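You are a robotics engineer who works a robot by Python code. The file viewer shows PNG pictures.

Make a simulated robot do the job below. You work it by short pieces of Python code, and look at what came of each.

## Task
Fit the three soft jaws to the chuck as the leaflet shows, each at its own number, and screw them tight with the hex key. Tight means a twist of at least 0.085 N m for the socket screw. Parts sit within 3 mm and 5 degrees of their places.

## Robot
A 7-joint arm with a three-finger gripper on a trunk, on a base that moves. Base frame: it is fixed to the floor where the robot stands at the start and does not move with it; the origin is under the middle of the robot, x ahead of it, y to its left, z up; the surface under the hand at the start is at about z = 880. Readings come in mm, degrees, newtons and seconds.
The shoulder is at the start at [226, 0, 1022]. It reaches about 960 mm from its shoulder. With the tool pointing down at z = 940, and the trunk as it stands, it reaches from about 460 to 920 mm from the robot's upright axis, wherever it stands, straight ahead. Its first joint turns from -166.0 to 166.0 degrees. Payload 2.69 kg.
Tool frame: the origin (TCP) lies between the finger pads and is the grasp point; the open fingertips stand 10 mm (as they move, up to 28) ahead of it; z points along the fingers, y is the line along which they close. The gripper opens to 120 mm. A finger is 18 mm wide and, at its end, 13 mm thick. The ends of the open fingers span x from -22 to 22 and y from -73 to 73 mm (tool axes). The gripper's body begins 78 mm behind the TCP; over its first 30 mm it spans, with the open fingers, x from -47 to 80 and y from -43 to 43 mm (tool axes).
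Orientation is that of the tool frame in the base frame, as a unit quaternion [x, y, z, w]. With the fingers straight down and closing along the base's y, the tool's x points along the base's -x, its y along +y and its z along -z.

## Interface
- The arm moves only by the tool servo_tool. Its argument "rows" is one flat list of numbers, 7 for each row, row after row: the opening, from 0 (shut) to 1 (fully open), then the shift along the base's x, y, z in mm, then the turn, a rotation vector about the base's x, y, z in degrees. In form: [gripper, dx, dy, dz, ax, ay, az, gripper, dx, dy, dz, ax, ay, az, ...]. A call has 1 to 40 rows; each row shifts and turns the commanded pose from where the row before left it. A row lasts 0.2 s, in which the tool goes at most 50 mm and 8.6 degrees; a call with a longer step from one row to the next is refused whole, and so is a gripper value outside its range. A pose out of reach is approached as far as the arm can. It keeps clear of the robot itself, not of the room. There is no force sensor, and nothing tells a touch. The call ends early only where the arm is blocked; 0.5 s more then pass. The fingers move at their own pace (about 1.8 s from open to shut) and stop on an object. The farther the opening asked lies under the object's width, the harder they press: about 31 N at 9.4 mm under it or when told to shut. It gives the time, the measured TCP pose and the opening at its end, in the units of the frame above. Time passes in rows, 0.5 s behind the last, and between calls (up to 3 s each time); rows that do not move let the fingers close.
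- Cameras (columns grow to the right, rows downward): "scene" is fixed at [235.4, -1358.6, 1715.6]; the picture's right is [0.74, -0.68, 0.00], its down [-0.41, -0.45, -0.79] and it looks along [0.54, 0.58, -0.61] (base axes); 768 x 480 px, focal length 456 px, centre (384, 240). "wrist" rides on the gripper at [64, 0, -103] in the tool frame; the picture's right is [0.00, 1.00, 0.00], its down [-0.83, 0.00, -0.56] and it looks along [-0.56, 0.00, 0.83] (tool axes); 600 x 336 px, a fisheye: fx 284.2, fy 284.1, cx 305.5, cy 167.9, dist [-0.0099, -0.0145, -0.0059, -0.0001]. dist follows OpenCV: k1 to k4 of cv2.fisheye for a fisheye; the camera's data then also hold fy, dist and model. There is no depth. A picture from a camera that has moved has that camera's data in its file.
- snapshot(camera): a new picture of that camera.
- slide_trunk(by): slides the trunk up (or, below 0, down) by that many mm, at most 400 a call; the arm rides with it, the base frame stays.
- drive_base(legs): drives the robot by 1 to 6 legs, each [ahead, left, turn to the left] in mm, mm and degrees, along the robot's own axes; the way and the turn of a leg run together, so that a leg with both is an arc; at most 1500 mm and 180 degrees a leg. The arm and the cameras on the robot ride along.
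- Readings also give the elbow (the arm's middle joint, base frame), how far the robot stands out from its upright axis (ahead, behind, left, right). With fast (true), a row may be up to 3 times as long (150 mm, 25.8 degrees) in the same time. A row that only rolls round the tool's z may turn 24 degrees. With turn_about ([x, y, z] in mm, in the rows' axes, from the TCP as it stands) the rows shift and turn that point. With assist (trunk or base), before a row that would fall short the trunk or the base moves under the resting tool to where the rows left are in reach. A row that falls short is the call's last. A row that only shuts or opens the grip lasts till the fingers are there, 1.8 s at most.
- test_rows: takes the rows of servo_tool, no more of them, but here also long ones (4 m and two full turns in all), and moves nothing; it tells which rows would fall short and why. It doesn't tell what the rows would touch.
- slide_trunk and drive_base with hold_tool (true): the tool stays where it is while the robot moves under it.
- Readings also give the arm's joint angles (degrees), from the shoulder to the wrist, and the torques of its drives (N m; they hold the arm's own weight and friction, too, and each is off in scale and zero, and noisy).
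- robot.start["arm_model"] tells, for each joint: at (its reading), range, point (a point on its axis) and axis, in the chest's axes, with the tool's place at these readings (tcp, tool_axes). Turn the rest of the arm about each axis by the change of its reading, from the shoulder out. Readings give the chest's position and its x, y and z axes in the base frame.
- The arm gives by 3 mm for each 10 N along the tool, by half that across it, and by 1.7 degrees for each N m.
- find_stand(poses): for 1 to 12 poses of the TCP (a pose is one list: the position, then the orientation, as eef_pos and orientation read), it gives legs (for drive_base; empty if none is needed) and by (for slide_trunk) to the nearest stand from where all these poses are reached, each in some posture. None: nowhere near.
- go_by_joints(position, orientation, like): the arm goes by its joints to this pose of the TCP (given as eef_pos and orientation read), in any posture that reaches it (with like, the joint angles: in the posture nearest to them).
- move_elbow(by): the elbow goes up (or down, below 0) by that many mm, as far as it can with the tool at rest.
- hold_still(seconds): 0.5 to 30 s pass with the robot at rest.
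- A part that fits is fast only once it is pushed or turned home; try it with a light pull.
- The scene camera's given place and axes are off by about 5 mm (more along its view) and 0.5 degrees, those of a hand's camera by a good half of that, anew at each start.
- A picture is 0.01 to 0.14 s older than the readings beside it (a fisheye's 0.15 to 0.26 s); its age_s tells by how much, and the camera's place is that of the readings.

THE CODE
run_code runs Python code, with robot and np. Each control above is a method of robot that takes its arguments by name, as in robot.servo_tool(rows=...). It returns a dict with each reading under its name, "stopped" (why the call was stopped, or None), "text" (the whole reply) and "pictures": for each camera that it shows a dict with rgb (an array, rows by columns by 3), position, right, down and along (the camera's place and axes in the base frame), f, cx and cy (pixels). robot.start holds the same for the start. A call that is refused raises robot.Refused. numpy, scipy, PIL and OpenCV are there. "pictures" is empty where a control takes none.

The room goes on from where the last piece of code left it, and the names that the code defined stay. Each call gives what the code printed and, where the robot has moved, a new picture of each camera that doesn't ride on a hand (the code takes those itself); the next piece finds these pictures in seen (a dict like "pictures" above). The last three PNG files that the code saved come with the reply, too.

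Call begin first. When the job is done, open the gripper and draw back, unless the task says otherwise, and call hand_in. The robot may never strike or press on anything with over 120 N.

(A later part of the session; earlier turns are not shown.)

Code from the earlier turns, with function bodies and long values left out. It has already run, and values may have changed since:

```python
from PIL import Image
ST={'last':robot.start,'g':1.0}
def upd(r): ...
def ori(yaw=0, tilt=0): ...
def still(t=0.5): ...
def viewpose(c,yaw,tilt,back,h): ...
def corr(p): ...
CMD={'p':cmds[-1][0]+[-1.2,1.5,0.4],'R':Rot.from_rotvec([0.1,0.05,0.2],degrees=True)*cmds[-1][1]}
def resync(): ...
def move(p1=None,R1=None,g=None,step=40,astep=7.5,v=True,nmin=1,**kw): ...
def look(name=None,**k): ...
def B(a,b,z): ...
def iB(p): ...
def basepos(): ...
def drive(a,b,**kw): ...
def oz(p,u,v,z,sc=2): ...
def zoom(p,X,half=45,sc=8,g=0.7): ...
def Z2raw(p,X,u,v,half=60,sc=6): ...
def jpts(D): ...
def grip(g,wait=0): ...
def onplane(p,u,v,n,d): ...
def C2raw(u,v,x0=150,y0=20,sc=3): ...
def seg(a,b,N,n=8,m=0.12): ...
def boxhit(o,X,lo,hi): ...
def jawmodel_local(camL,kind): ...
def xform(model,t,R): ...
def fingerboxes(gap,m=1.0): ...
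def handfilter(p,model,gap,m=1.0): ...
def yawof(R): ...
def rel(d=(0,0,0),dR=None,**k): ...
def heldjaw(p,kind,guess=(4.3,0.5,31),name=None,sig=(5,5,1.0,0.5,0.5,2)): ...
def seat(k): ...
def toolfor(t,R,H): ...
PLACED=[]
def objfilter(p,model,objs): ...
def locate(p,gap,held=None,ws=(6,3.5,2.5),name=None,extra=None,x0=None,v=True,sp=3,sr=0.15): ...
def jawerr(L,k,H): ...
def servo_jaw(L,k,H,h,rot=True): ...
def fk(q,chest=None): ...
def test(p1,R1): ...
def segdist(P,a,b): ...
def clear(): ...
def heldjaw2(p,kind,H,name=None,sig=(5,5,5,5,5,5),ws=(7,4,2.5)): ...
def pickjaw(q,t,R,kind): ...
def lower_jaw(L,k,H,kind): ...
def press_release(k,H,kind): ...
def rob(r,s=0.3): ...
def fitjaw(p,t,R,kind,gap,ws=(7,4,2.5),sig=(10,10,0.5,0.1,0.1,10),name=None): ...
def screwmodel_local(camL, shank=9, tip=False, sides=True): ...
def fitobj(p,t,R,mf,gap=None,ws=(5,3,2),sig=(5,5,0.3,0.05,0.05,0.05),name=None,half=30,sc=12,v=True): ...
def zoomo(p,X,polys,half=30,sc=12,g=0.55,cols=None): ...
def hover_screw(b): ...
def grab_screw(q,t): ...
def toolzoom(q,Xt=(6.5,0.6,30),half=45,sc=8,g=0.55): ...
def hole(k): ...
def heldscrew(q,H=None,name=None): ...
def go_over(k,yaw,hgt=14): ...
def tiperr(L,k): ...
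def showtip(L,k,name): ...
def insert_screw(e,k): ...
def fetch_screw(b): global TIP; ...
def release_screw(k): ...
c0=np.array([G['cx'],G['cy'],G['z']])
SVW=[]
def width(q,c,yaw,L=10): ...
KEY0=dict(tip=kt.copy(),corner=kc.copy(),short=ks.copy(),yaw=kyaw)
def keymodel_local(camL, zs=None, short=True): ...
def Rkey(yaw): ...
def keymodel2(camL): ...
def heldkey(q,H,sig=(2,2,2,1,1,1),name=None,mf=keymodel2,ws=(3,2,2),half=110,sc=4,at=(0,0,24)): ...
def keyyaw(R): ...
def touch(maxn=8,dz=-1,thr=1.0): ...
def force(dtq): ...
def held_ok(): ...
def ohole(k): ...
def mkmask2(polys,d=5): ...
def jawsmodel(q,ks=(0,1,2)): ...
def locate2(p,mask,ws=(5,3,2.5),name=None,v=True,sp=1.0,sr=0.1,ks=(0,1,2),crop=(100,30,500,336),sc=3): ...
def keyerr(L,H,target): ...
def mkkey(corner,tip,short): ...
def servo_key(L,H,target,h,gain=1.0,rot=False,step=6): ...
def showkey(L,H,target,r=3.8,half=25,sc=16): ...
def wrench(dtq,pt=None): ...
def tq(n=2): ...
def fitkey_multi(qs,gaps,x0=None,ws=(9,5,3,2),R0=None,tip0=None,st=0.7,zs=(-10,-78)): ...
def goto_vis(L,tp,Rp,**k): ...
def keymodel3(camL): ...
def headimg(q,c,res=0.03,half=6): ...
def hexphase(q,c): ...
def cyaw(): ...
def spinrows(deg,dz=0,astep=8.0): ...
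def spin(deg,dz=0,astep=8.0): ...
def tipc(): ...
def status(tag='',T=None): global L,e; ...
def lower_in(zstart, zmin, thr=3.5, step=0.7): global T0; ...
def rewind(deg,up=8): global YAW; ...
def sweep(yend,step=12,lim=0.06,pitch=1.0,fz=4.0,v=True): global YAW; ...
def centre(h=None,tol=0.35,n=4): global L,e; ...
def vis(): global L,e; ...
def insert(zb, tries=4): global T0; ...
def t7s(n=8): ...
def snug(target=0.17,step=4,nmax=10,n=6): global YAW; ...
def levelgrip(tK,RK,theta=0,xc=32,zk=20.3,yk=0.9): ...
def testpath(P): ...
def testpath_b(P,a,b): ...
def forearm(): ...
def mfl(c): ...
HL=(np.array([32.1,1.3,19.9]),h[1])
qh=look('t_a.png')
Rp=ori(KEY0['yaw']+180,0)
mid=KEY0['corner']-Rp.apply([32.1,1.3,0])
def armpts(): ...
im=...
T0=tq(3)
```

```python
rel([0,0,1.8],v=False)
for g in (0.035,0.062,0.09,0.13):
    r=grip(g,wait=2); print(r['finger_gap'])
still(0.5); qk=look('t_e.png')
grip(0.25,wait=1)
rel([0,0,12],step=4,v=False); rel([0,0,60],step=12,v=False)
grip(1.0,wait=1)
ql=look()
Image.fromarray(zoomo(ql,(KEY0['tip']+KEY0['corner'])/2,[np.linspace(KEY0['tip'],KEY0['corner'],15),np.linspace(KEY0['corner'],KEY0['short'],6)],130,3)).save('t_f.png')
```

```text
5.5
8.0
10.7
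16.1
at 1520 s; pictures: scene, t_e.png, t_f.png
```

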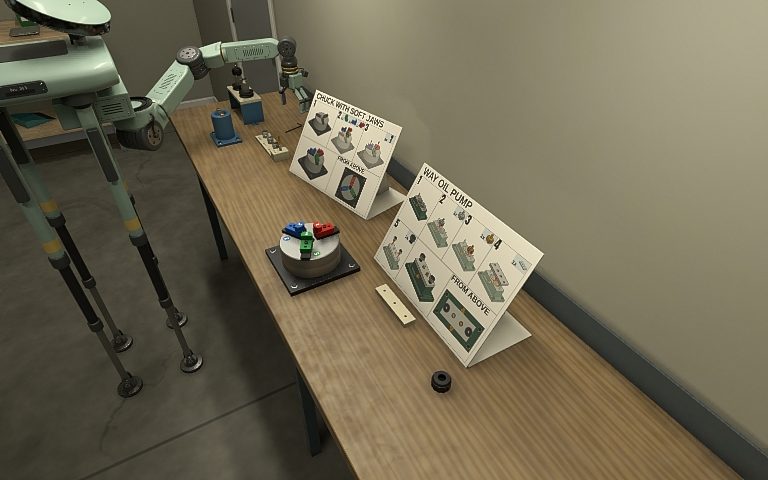

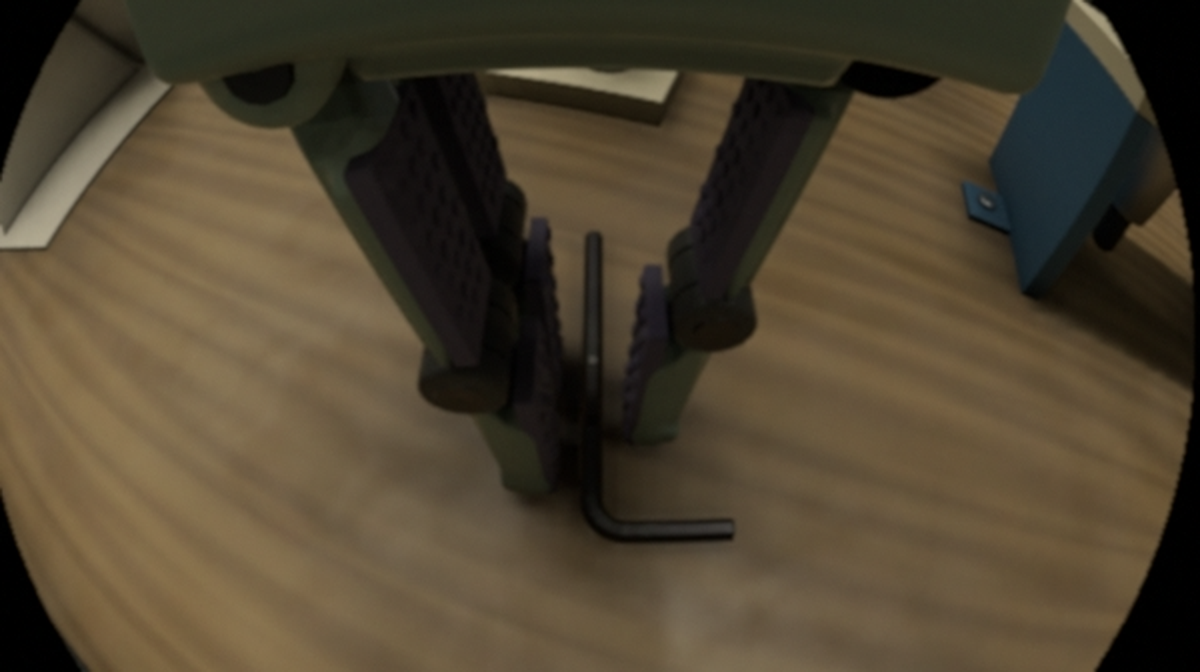

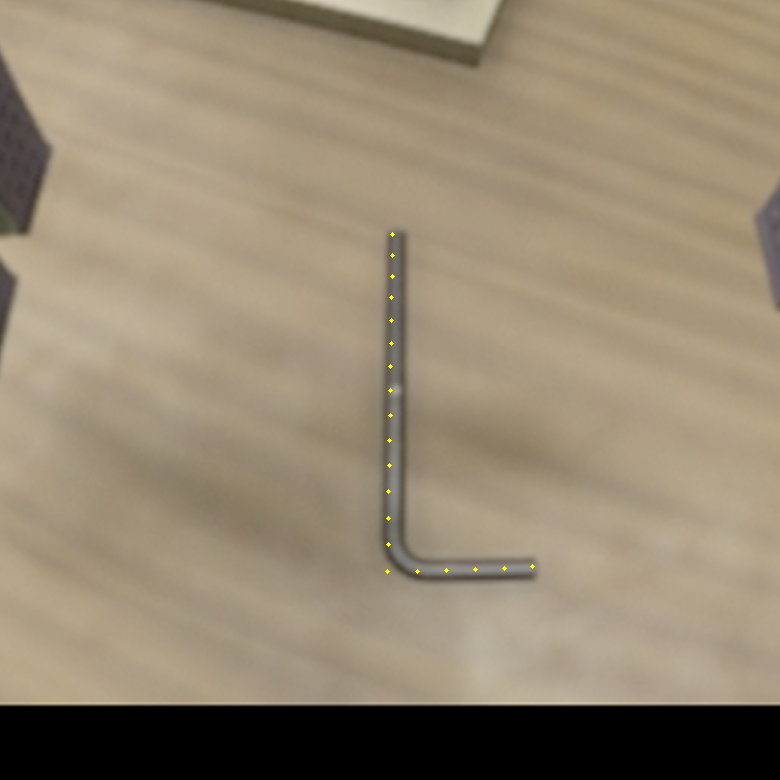

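```python
move(np.r_[mid[:2],1075],Rp,step=20,v=False)
move(B(915,470,1085),Rp,step=25,v=False); armpts()
drive(215,380); clear()
drive(233,-228); clear()
print(type(SVW),len(SVW))
pv,Rv=viewpose(c0,107.6,0,5,70)
print(testpath([(pv+[0,0,60],Rv),(pv,Rv)]))
move(pv+[0,0,60],Rv,step=20,v=False); move(pv,Rv,step=12,v=False)
F1=locate(look('u_a.png'),120)
for k,kind in PLACED:
    t_,R_=seat(k); tt_,RR_=fitjaw(F1,t_,R_,kind,120,ws=(4,2.5,2),sig=(5,5,2,2,2,5))
```

```text
[[np.float64(652.0), np.float64(694.0), np.float64(1209.0)], [np.float64(747.0), np.float64(638.0), np.float64(1258.0)], [np.float64(914.0), np.float64(470.0), np.float64(1320.0)], [np.float64(914.0), np.float64(470.0), np.float64(1250.0)], [np.float64(914.0), np.float64(469.0), np.float64(1084.0)]] [-72.6, 117.5, 62.2, 107.8, 54.2, 104.5, -64.8]
base (array([209.33, 378.38]), -10.8) stopped None tool [ 815.25  452.52 1084.2 ] elbow [ 555.24  674.36 1209.7 ] 1525.0
elbow [ 555.17  677.17 1208.06] wrist [ 817.13  453.68 1318.85] dist upper/fore/hand [589, 628, 422, 355]
base (array([ 236.58, -216.35]), -10.6) stopped None tool [ 841.06 -143.13 1084.3 ] elbow [ 574.81   79.18 1211.4 ] 1530.0
elbow [ 578.79   79.76 1208.25] wrist [ 841.88 -142.47 1318.87] dist upper/fore/hand [504, 455, 372, 261]
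<class 'list'> 5
every row is in reach
locate dx [ 0.41  1.14  0.01 -0.09  0.06  0.  ] med 0.13 102
jawfit dx [ 0.46 -0.17  1.38  1.74 -0.32 -0.78] med 0.38 47
jawfit dx [-0.48 -0.24  0.42 -1.31  1.32  0.42] med 0.27 59
jawfit dx [-0.33  0.12 -0.15  0.05 -0.47 -1.02] med 0.21 59
at 1535 s; pictures: scene, u_a.png
```

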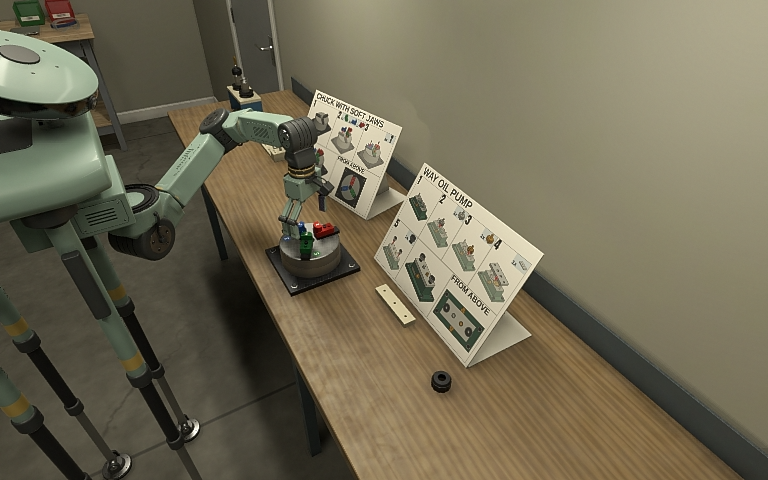

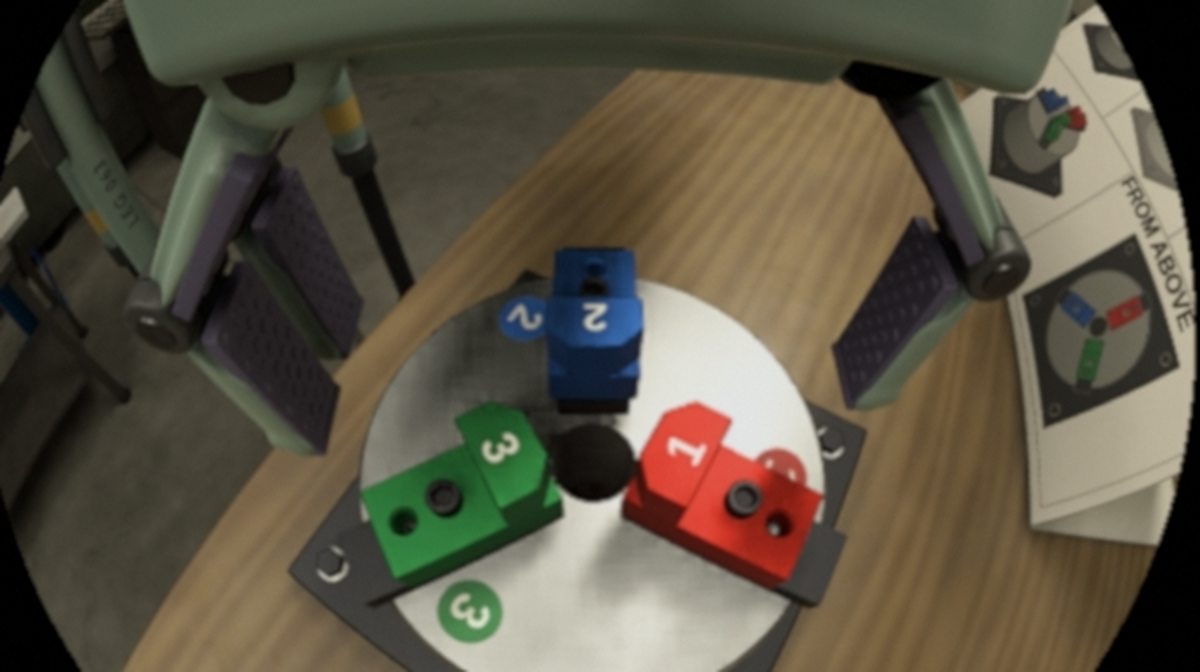

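```python
rowsim=[]
views=[(107.6,25,25,68,1),(-12.4,25,25,68,4)]
FV=[]
for yaw,tilt,back,hh,idx in views:
    pv,Rv=viewpose(c0,yaw,tilt,back,hh+8)
    up=c0+[0,0,125]
    P=[(up,ori(cyaw() if not FV else 107.6,0)),(up,ori(yaw,0)),(pv+[0,0,30],Rv),(pv,Rv)]
    tx=testpath(P); print(tx[:120])
    if 'every row' not in tx: break
    for p_,R_ in P: move(p_,R_,step=15,v=False)
    FV.append((locate(look(),120),idx))
top=[];bot=[]
for q_,idx in FV:
    ks=(0,2) if idx==1 else (1,2)
    for k in ks:
        X=hole(k)+[0,0,4]
        top.append(zoom(SVW[idx],X,30,6,0.55)); bot.append(zoom(q_,X,30,6,0.55))
Image.fromarray(np.vstack([np.hstack(top),np.hstack(bot)])).save('u_b.png')
```

```text
would fall short: row 4 (row 4: joint 2, 6 at its end (1 is at the shoulder); short by 5.0 mm and 5.0 degrees; another p
Traceback (most recent call last):
  File "code154", line 18, in <module>
    Image.fromarray(np.vstack([np.hstack(top),np.hstack(bot)])).save('u_b.png')
                               ~~~~~~~~~^^^^^
ValueError: need at least one array to concatenate
at 1535 s; pictures: scene
```

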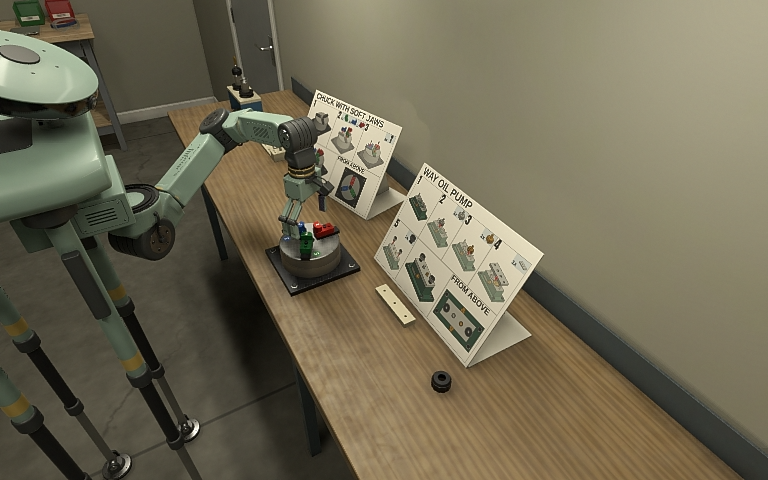

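```python
pv,Rv=viewpose(c0,-12.4,25,25,76); up=c0+[0,0,115]
P=[(up,ori(107.6,0)),(up,ori(-12.4,0)),(pv+[0,0,25],Rv),(pv,Rv)]
tx=testpath(P); print(tx[:160])
if 'every row' in tx:
    for p_,R_ in P: move(p_,R_,step=15,v=False)
    F2=locate(look('u_c.png'),120)
    top=[];bot=[]
    for q_,idx,ks in ((F1,0,(0,2)),(F2,4,(1,2))):
        for k in ks:
            X=hole(k)+[0,0,4]; top.append(zoom(SVW[idx],X,30,6,0.55)); bot.append(zoom(q_,X,30,6,0.55))
    Image.fromarray(np.vstack([np.hstack(top),np.hstack(bot)])).save('u_d.png')
    for k,kind in PLACED:
        t_,R_=seat(k); fitjaw(F2,t_,R_,kind,120,ws=(4,2.5,2),sig=(5,5,2,2,2,5))
```

```text
every row is in reach
locate dx [-0.83  0.85  0.22 -0.09  0.04 -0.15] med 0.12 118
jawfit dx [-0.85 -0.2   1.5  -0.97  0.52 -0.76] med 0.13 76
jawfit dx [-0.57  0.87  1.23  1.01  0.01  0.26] med 0.16 74
jawfit dx [-0.18 -0.19  0.24 -0.05 -0.92 -0.45] med 0.15 36
at 1542 s; pictures: scene, u_c.png, u_d.png
```

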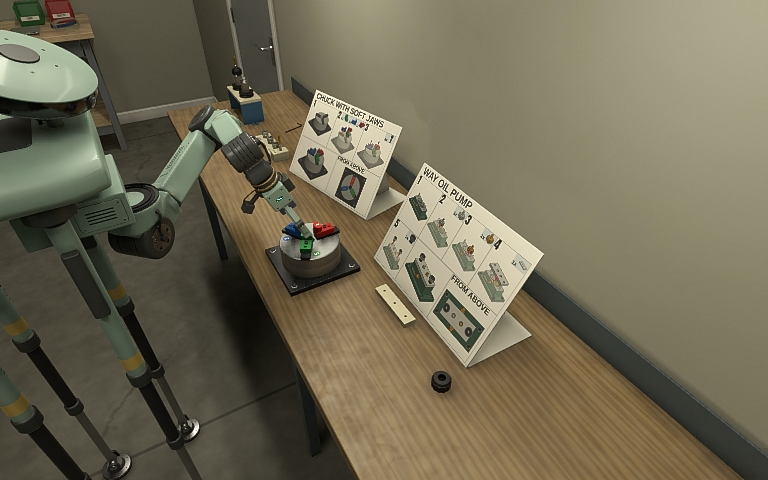

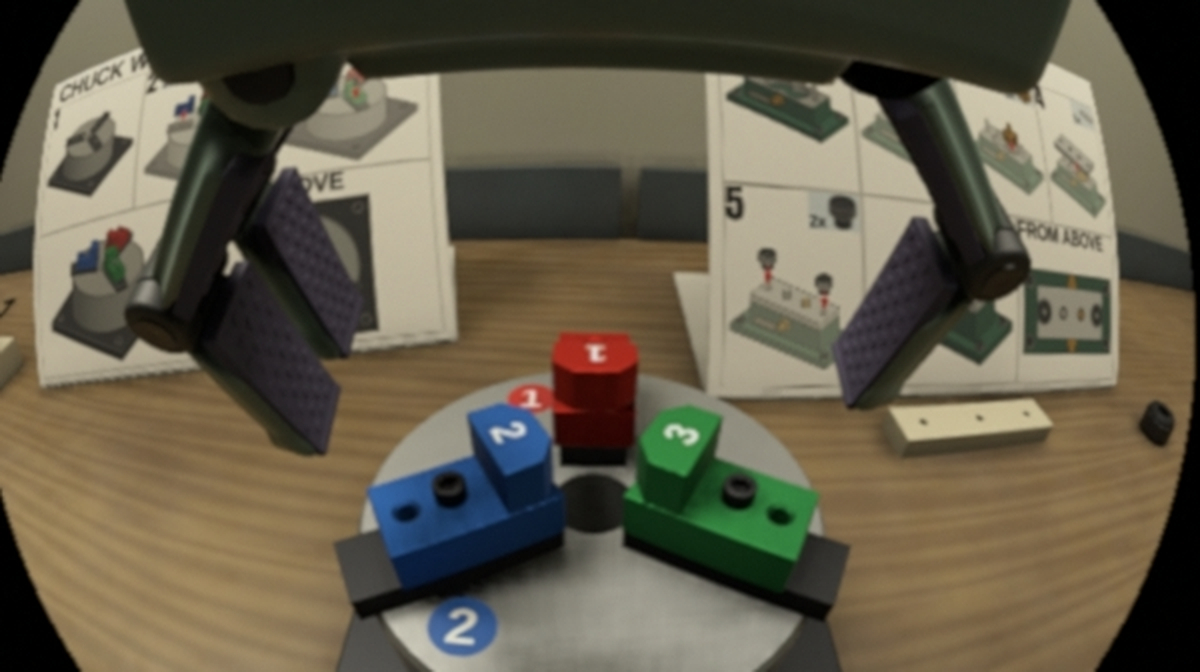

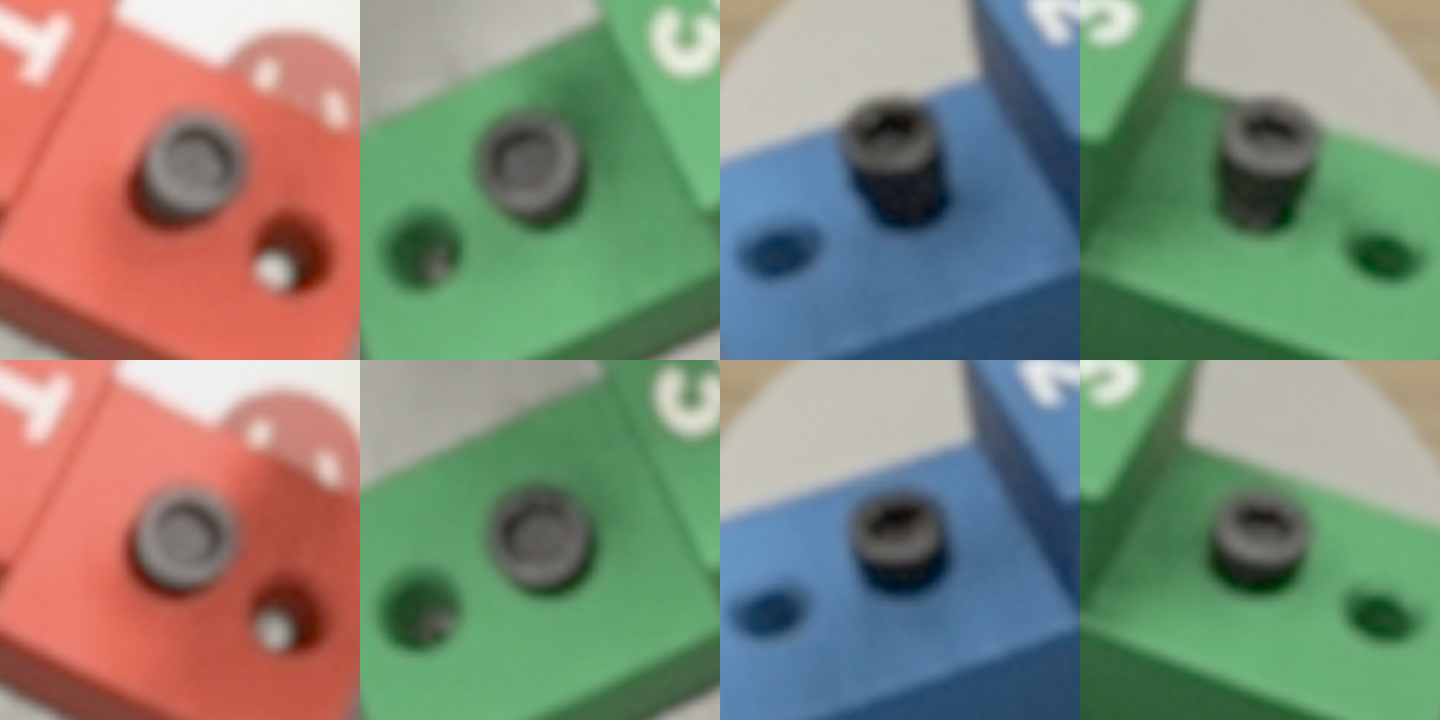

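```python
move(c0+[0,0,130],ori(-12.4,10),step=15,v=False)
move(B(790,-250,1095),ori(-12.4,10),step=20,v=False)
drive(60,-150); clear()
still(1.0)
s1=robot.snapshot(camera='scene')['pictures']['scene']['rgb']; s0=robot.start['pictures']['scene']['rgb']
crop=lambda s: np.array(Image.fromarray(s).crop((150,40,600,480)).resize((900,880),Image.LANCZOS))
Image.fromarray(np.hstack([crop(s0),crop(s1)])).save('u_e.png'); print(ST['last']['finger_gap'],iB(ST['last']['eef_pos']))
```

```text
base (array([  57.3 , -154.91]), -10.6) stopped None tool [ 611.26 -182.09 1094.4 ] elbow [ 458.99  132.35 1178.1 ] 1547.0
elbow [ 461.41  131.77 1180.29] wrist [ 571.01 -180.57 1326.18] dist upper/fore/hand [586, 583, 584, 471]
119.8 [ 610.83 -181.98 1094.2 ]
at 1548 s; pictures: scene, u_e.png
```

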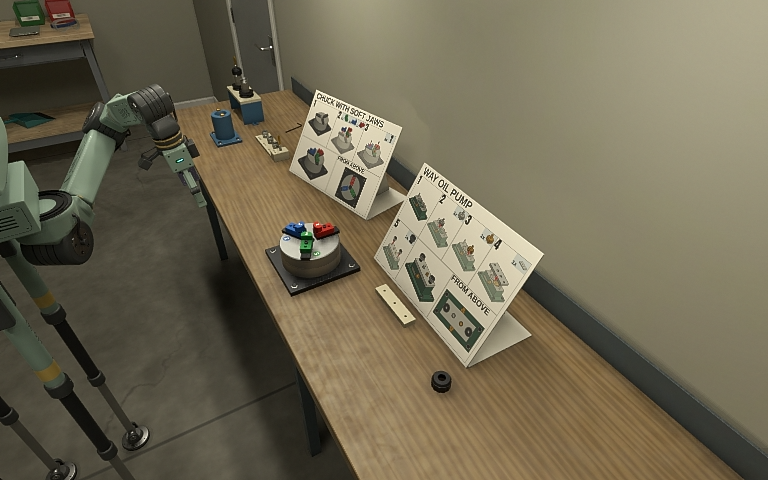

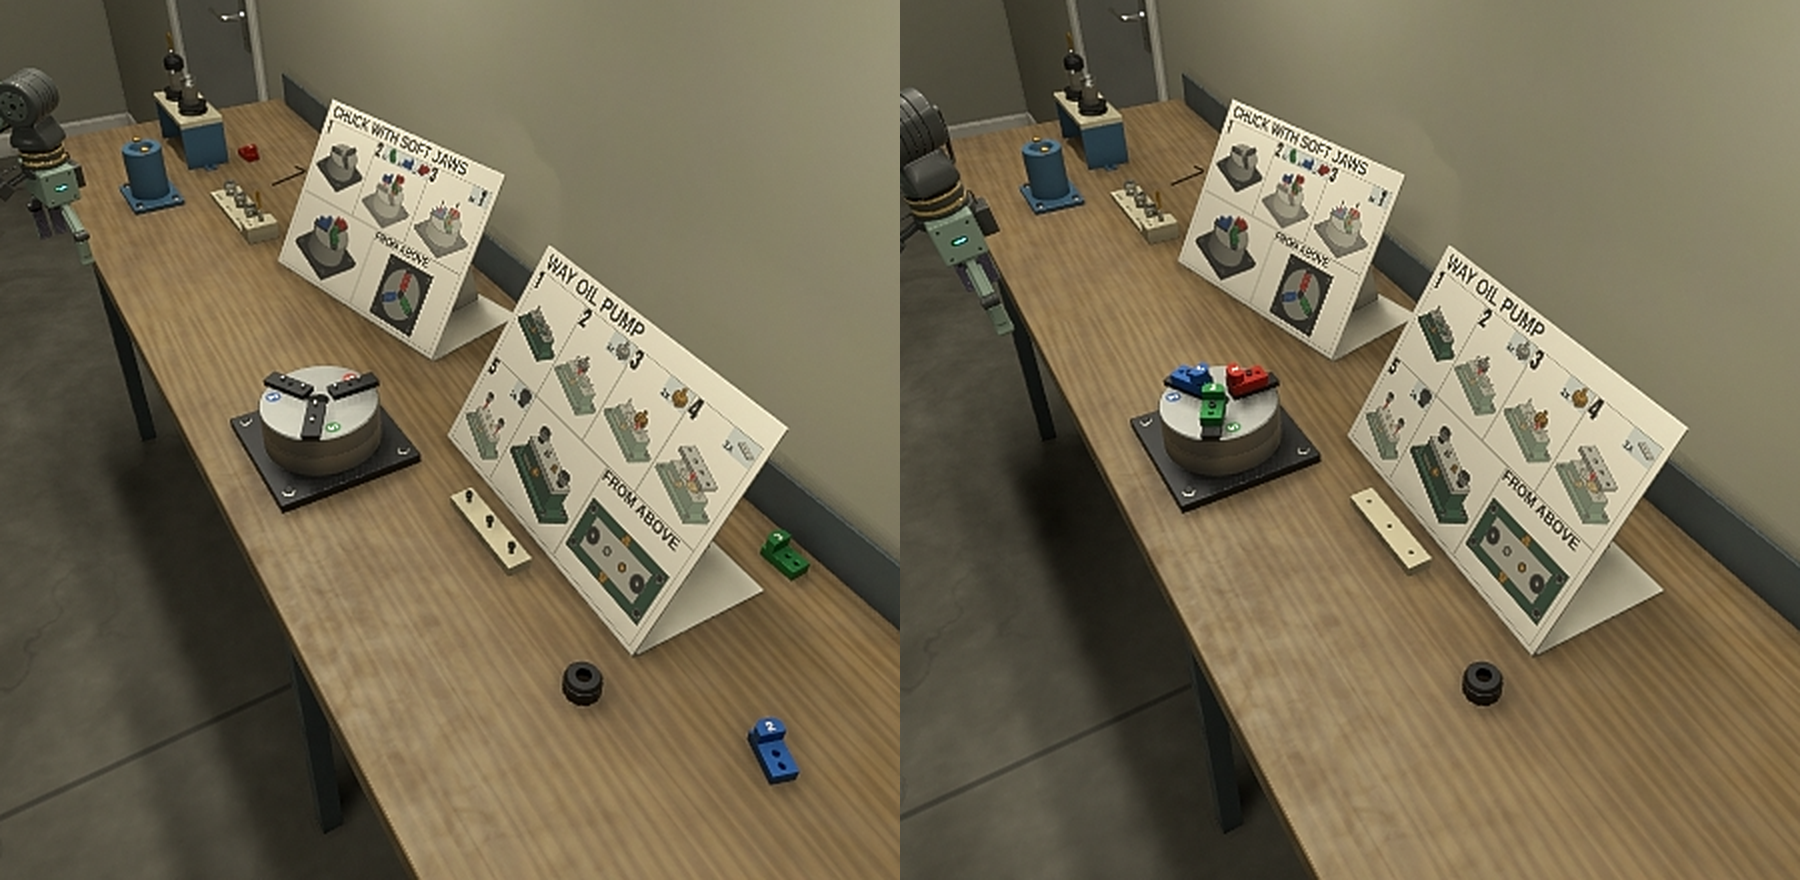

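Request:
hand_in()

```text
Handed in.
```

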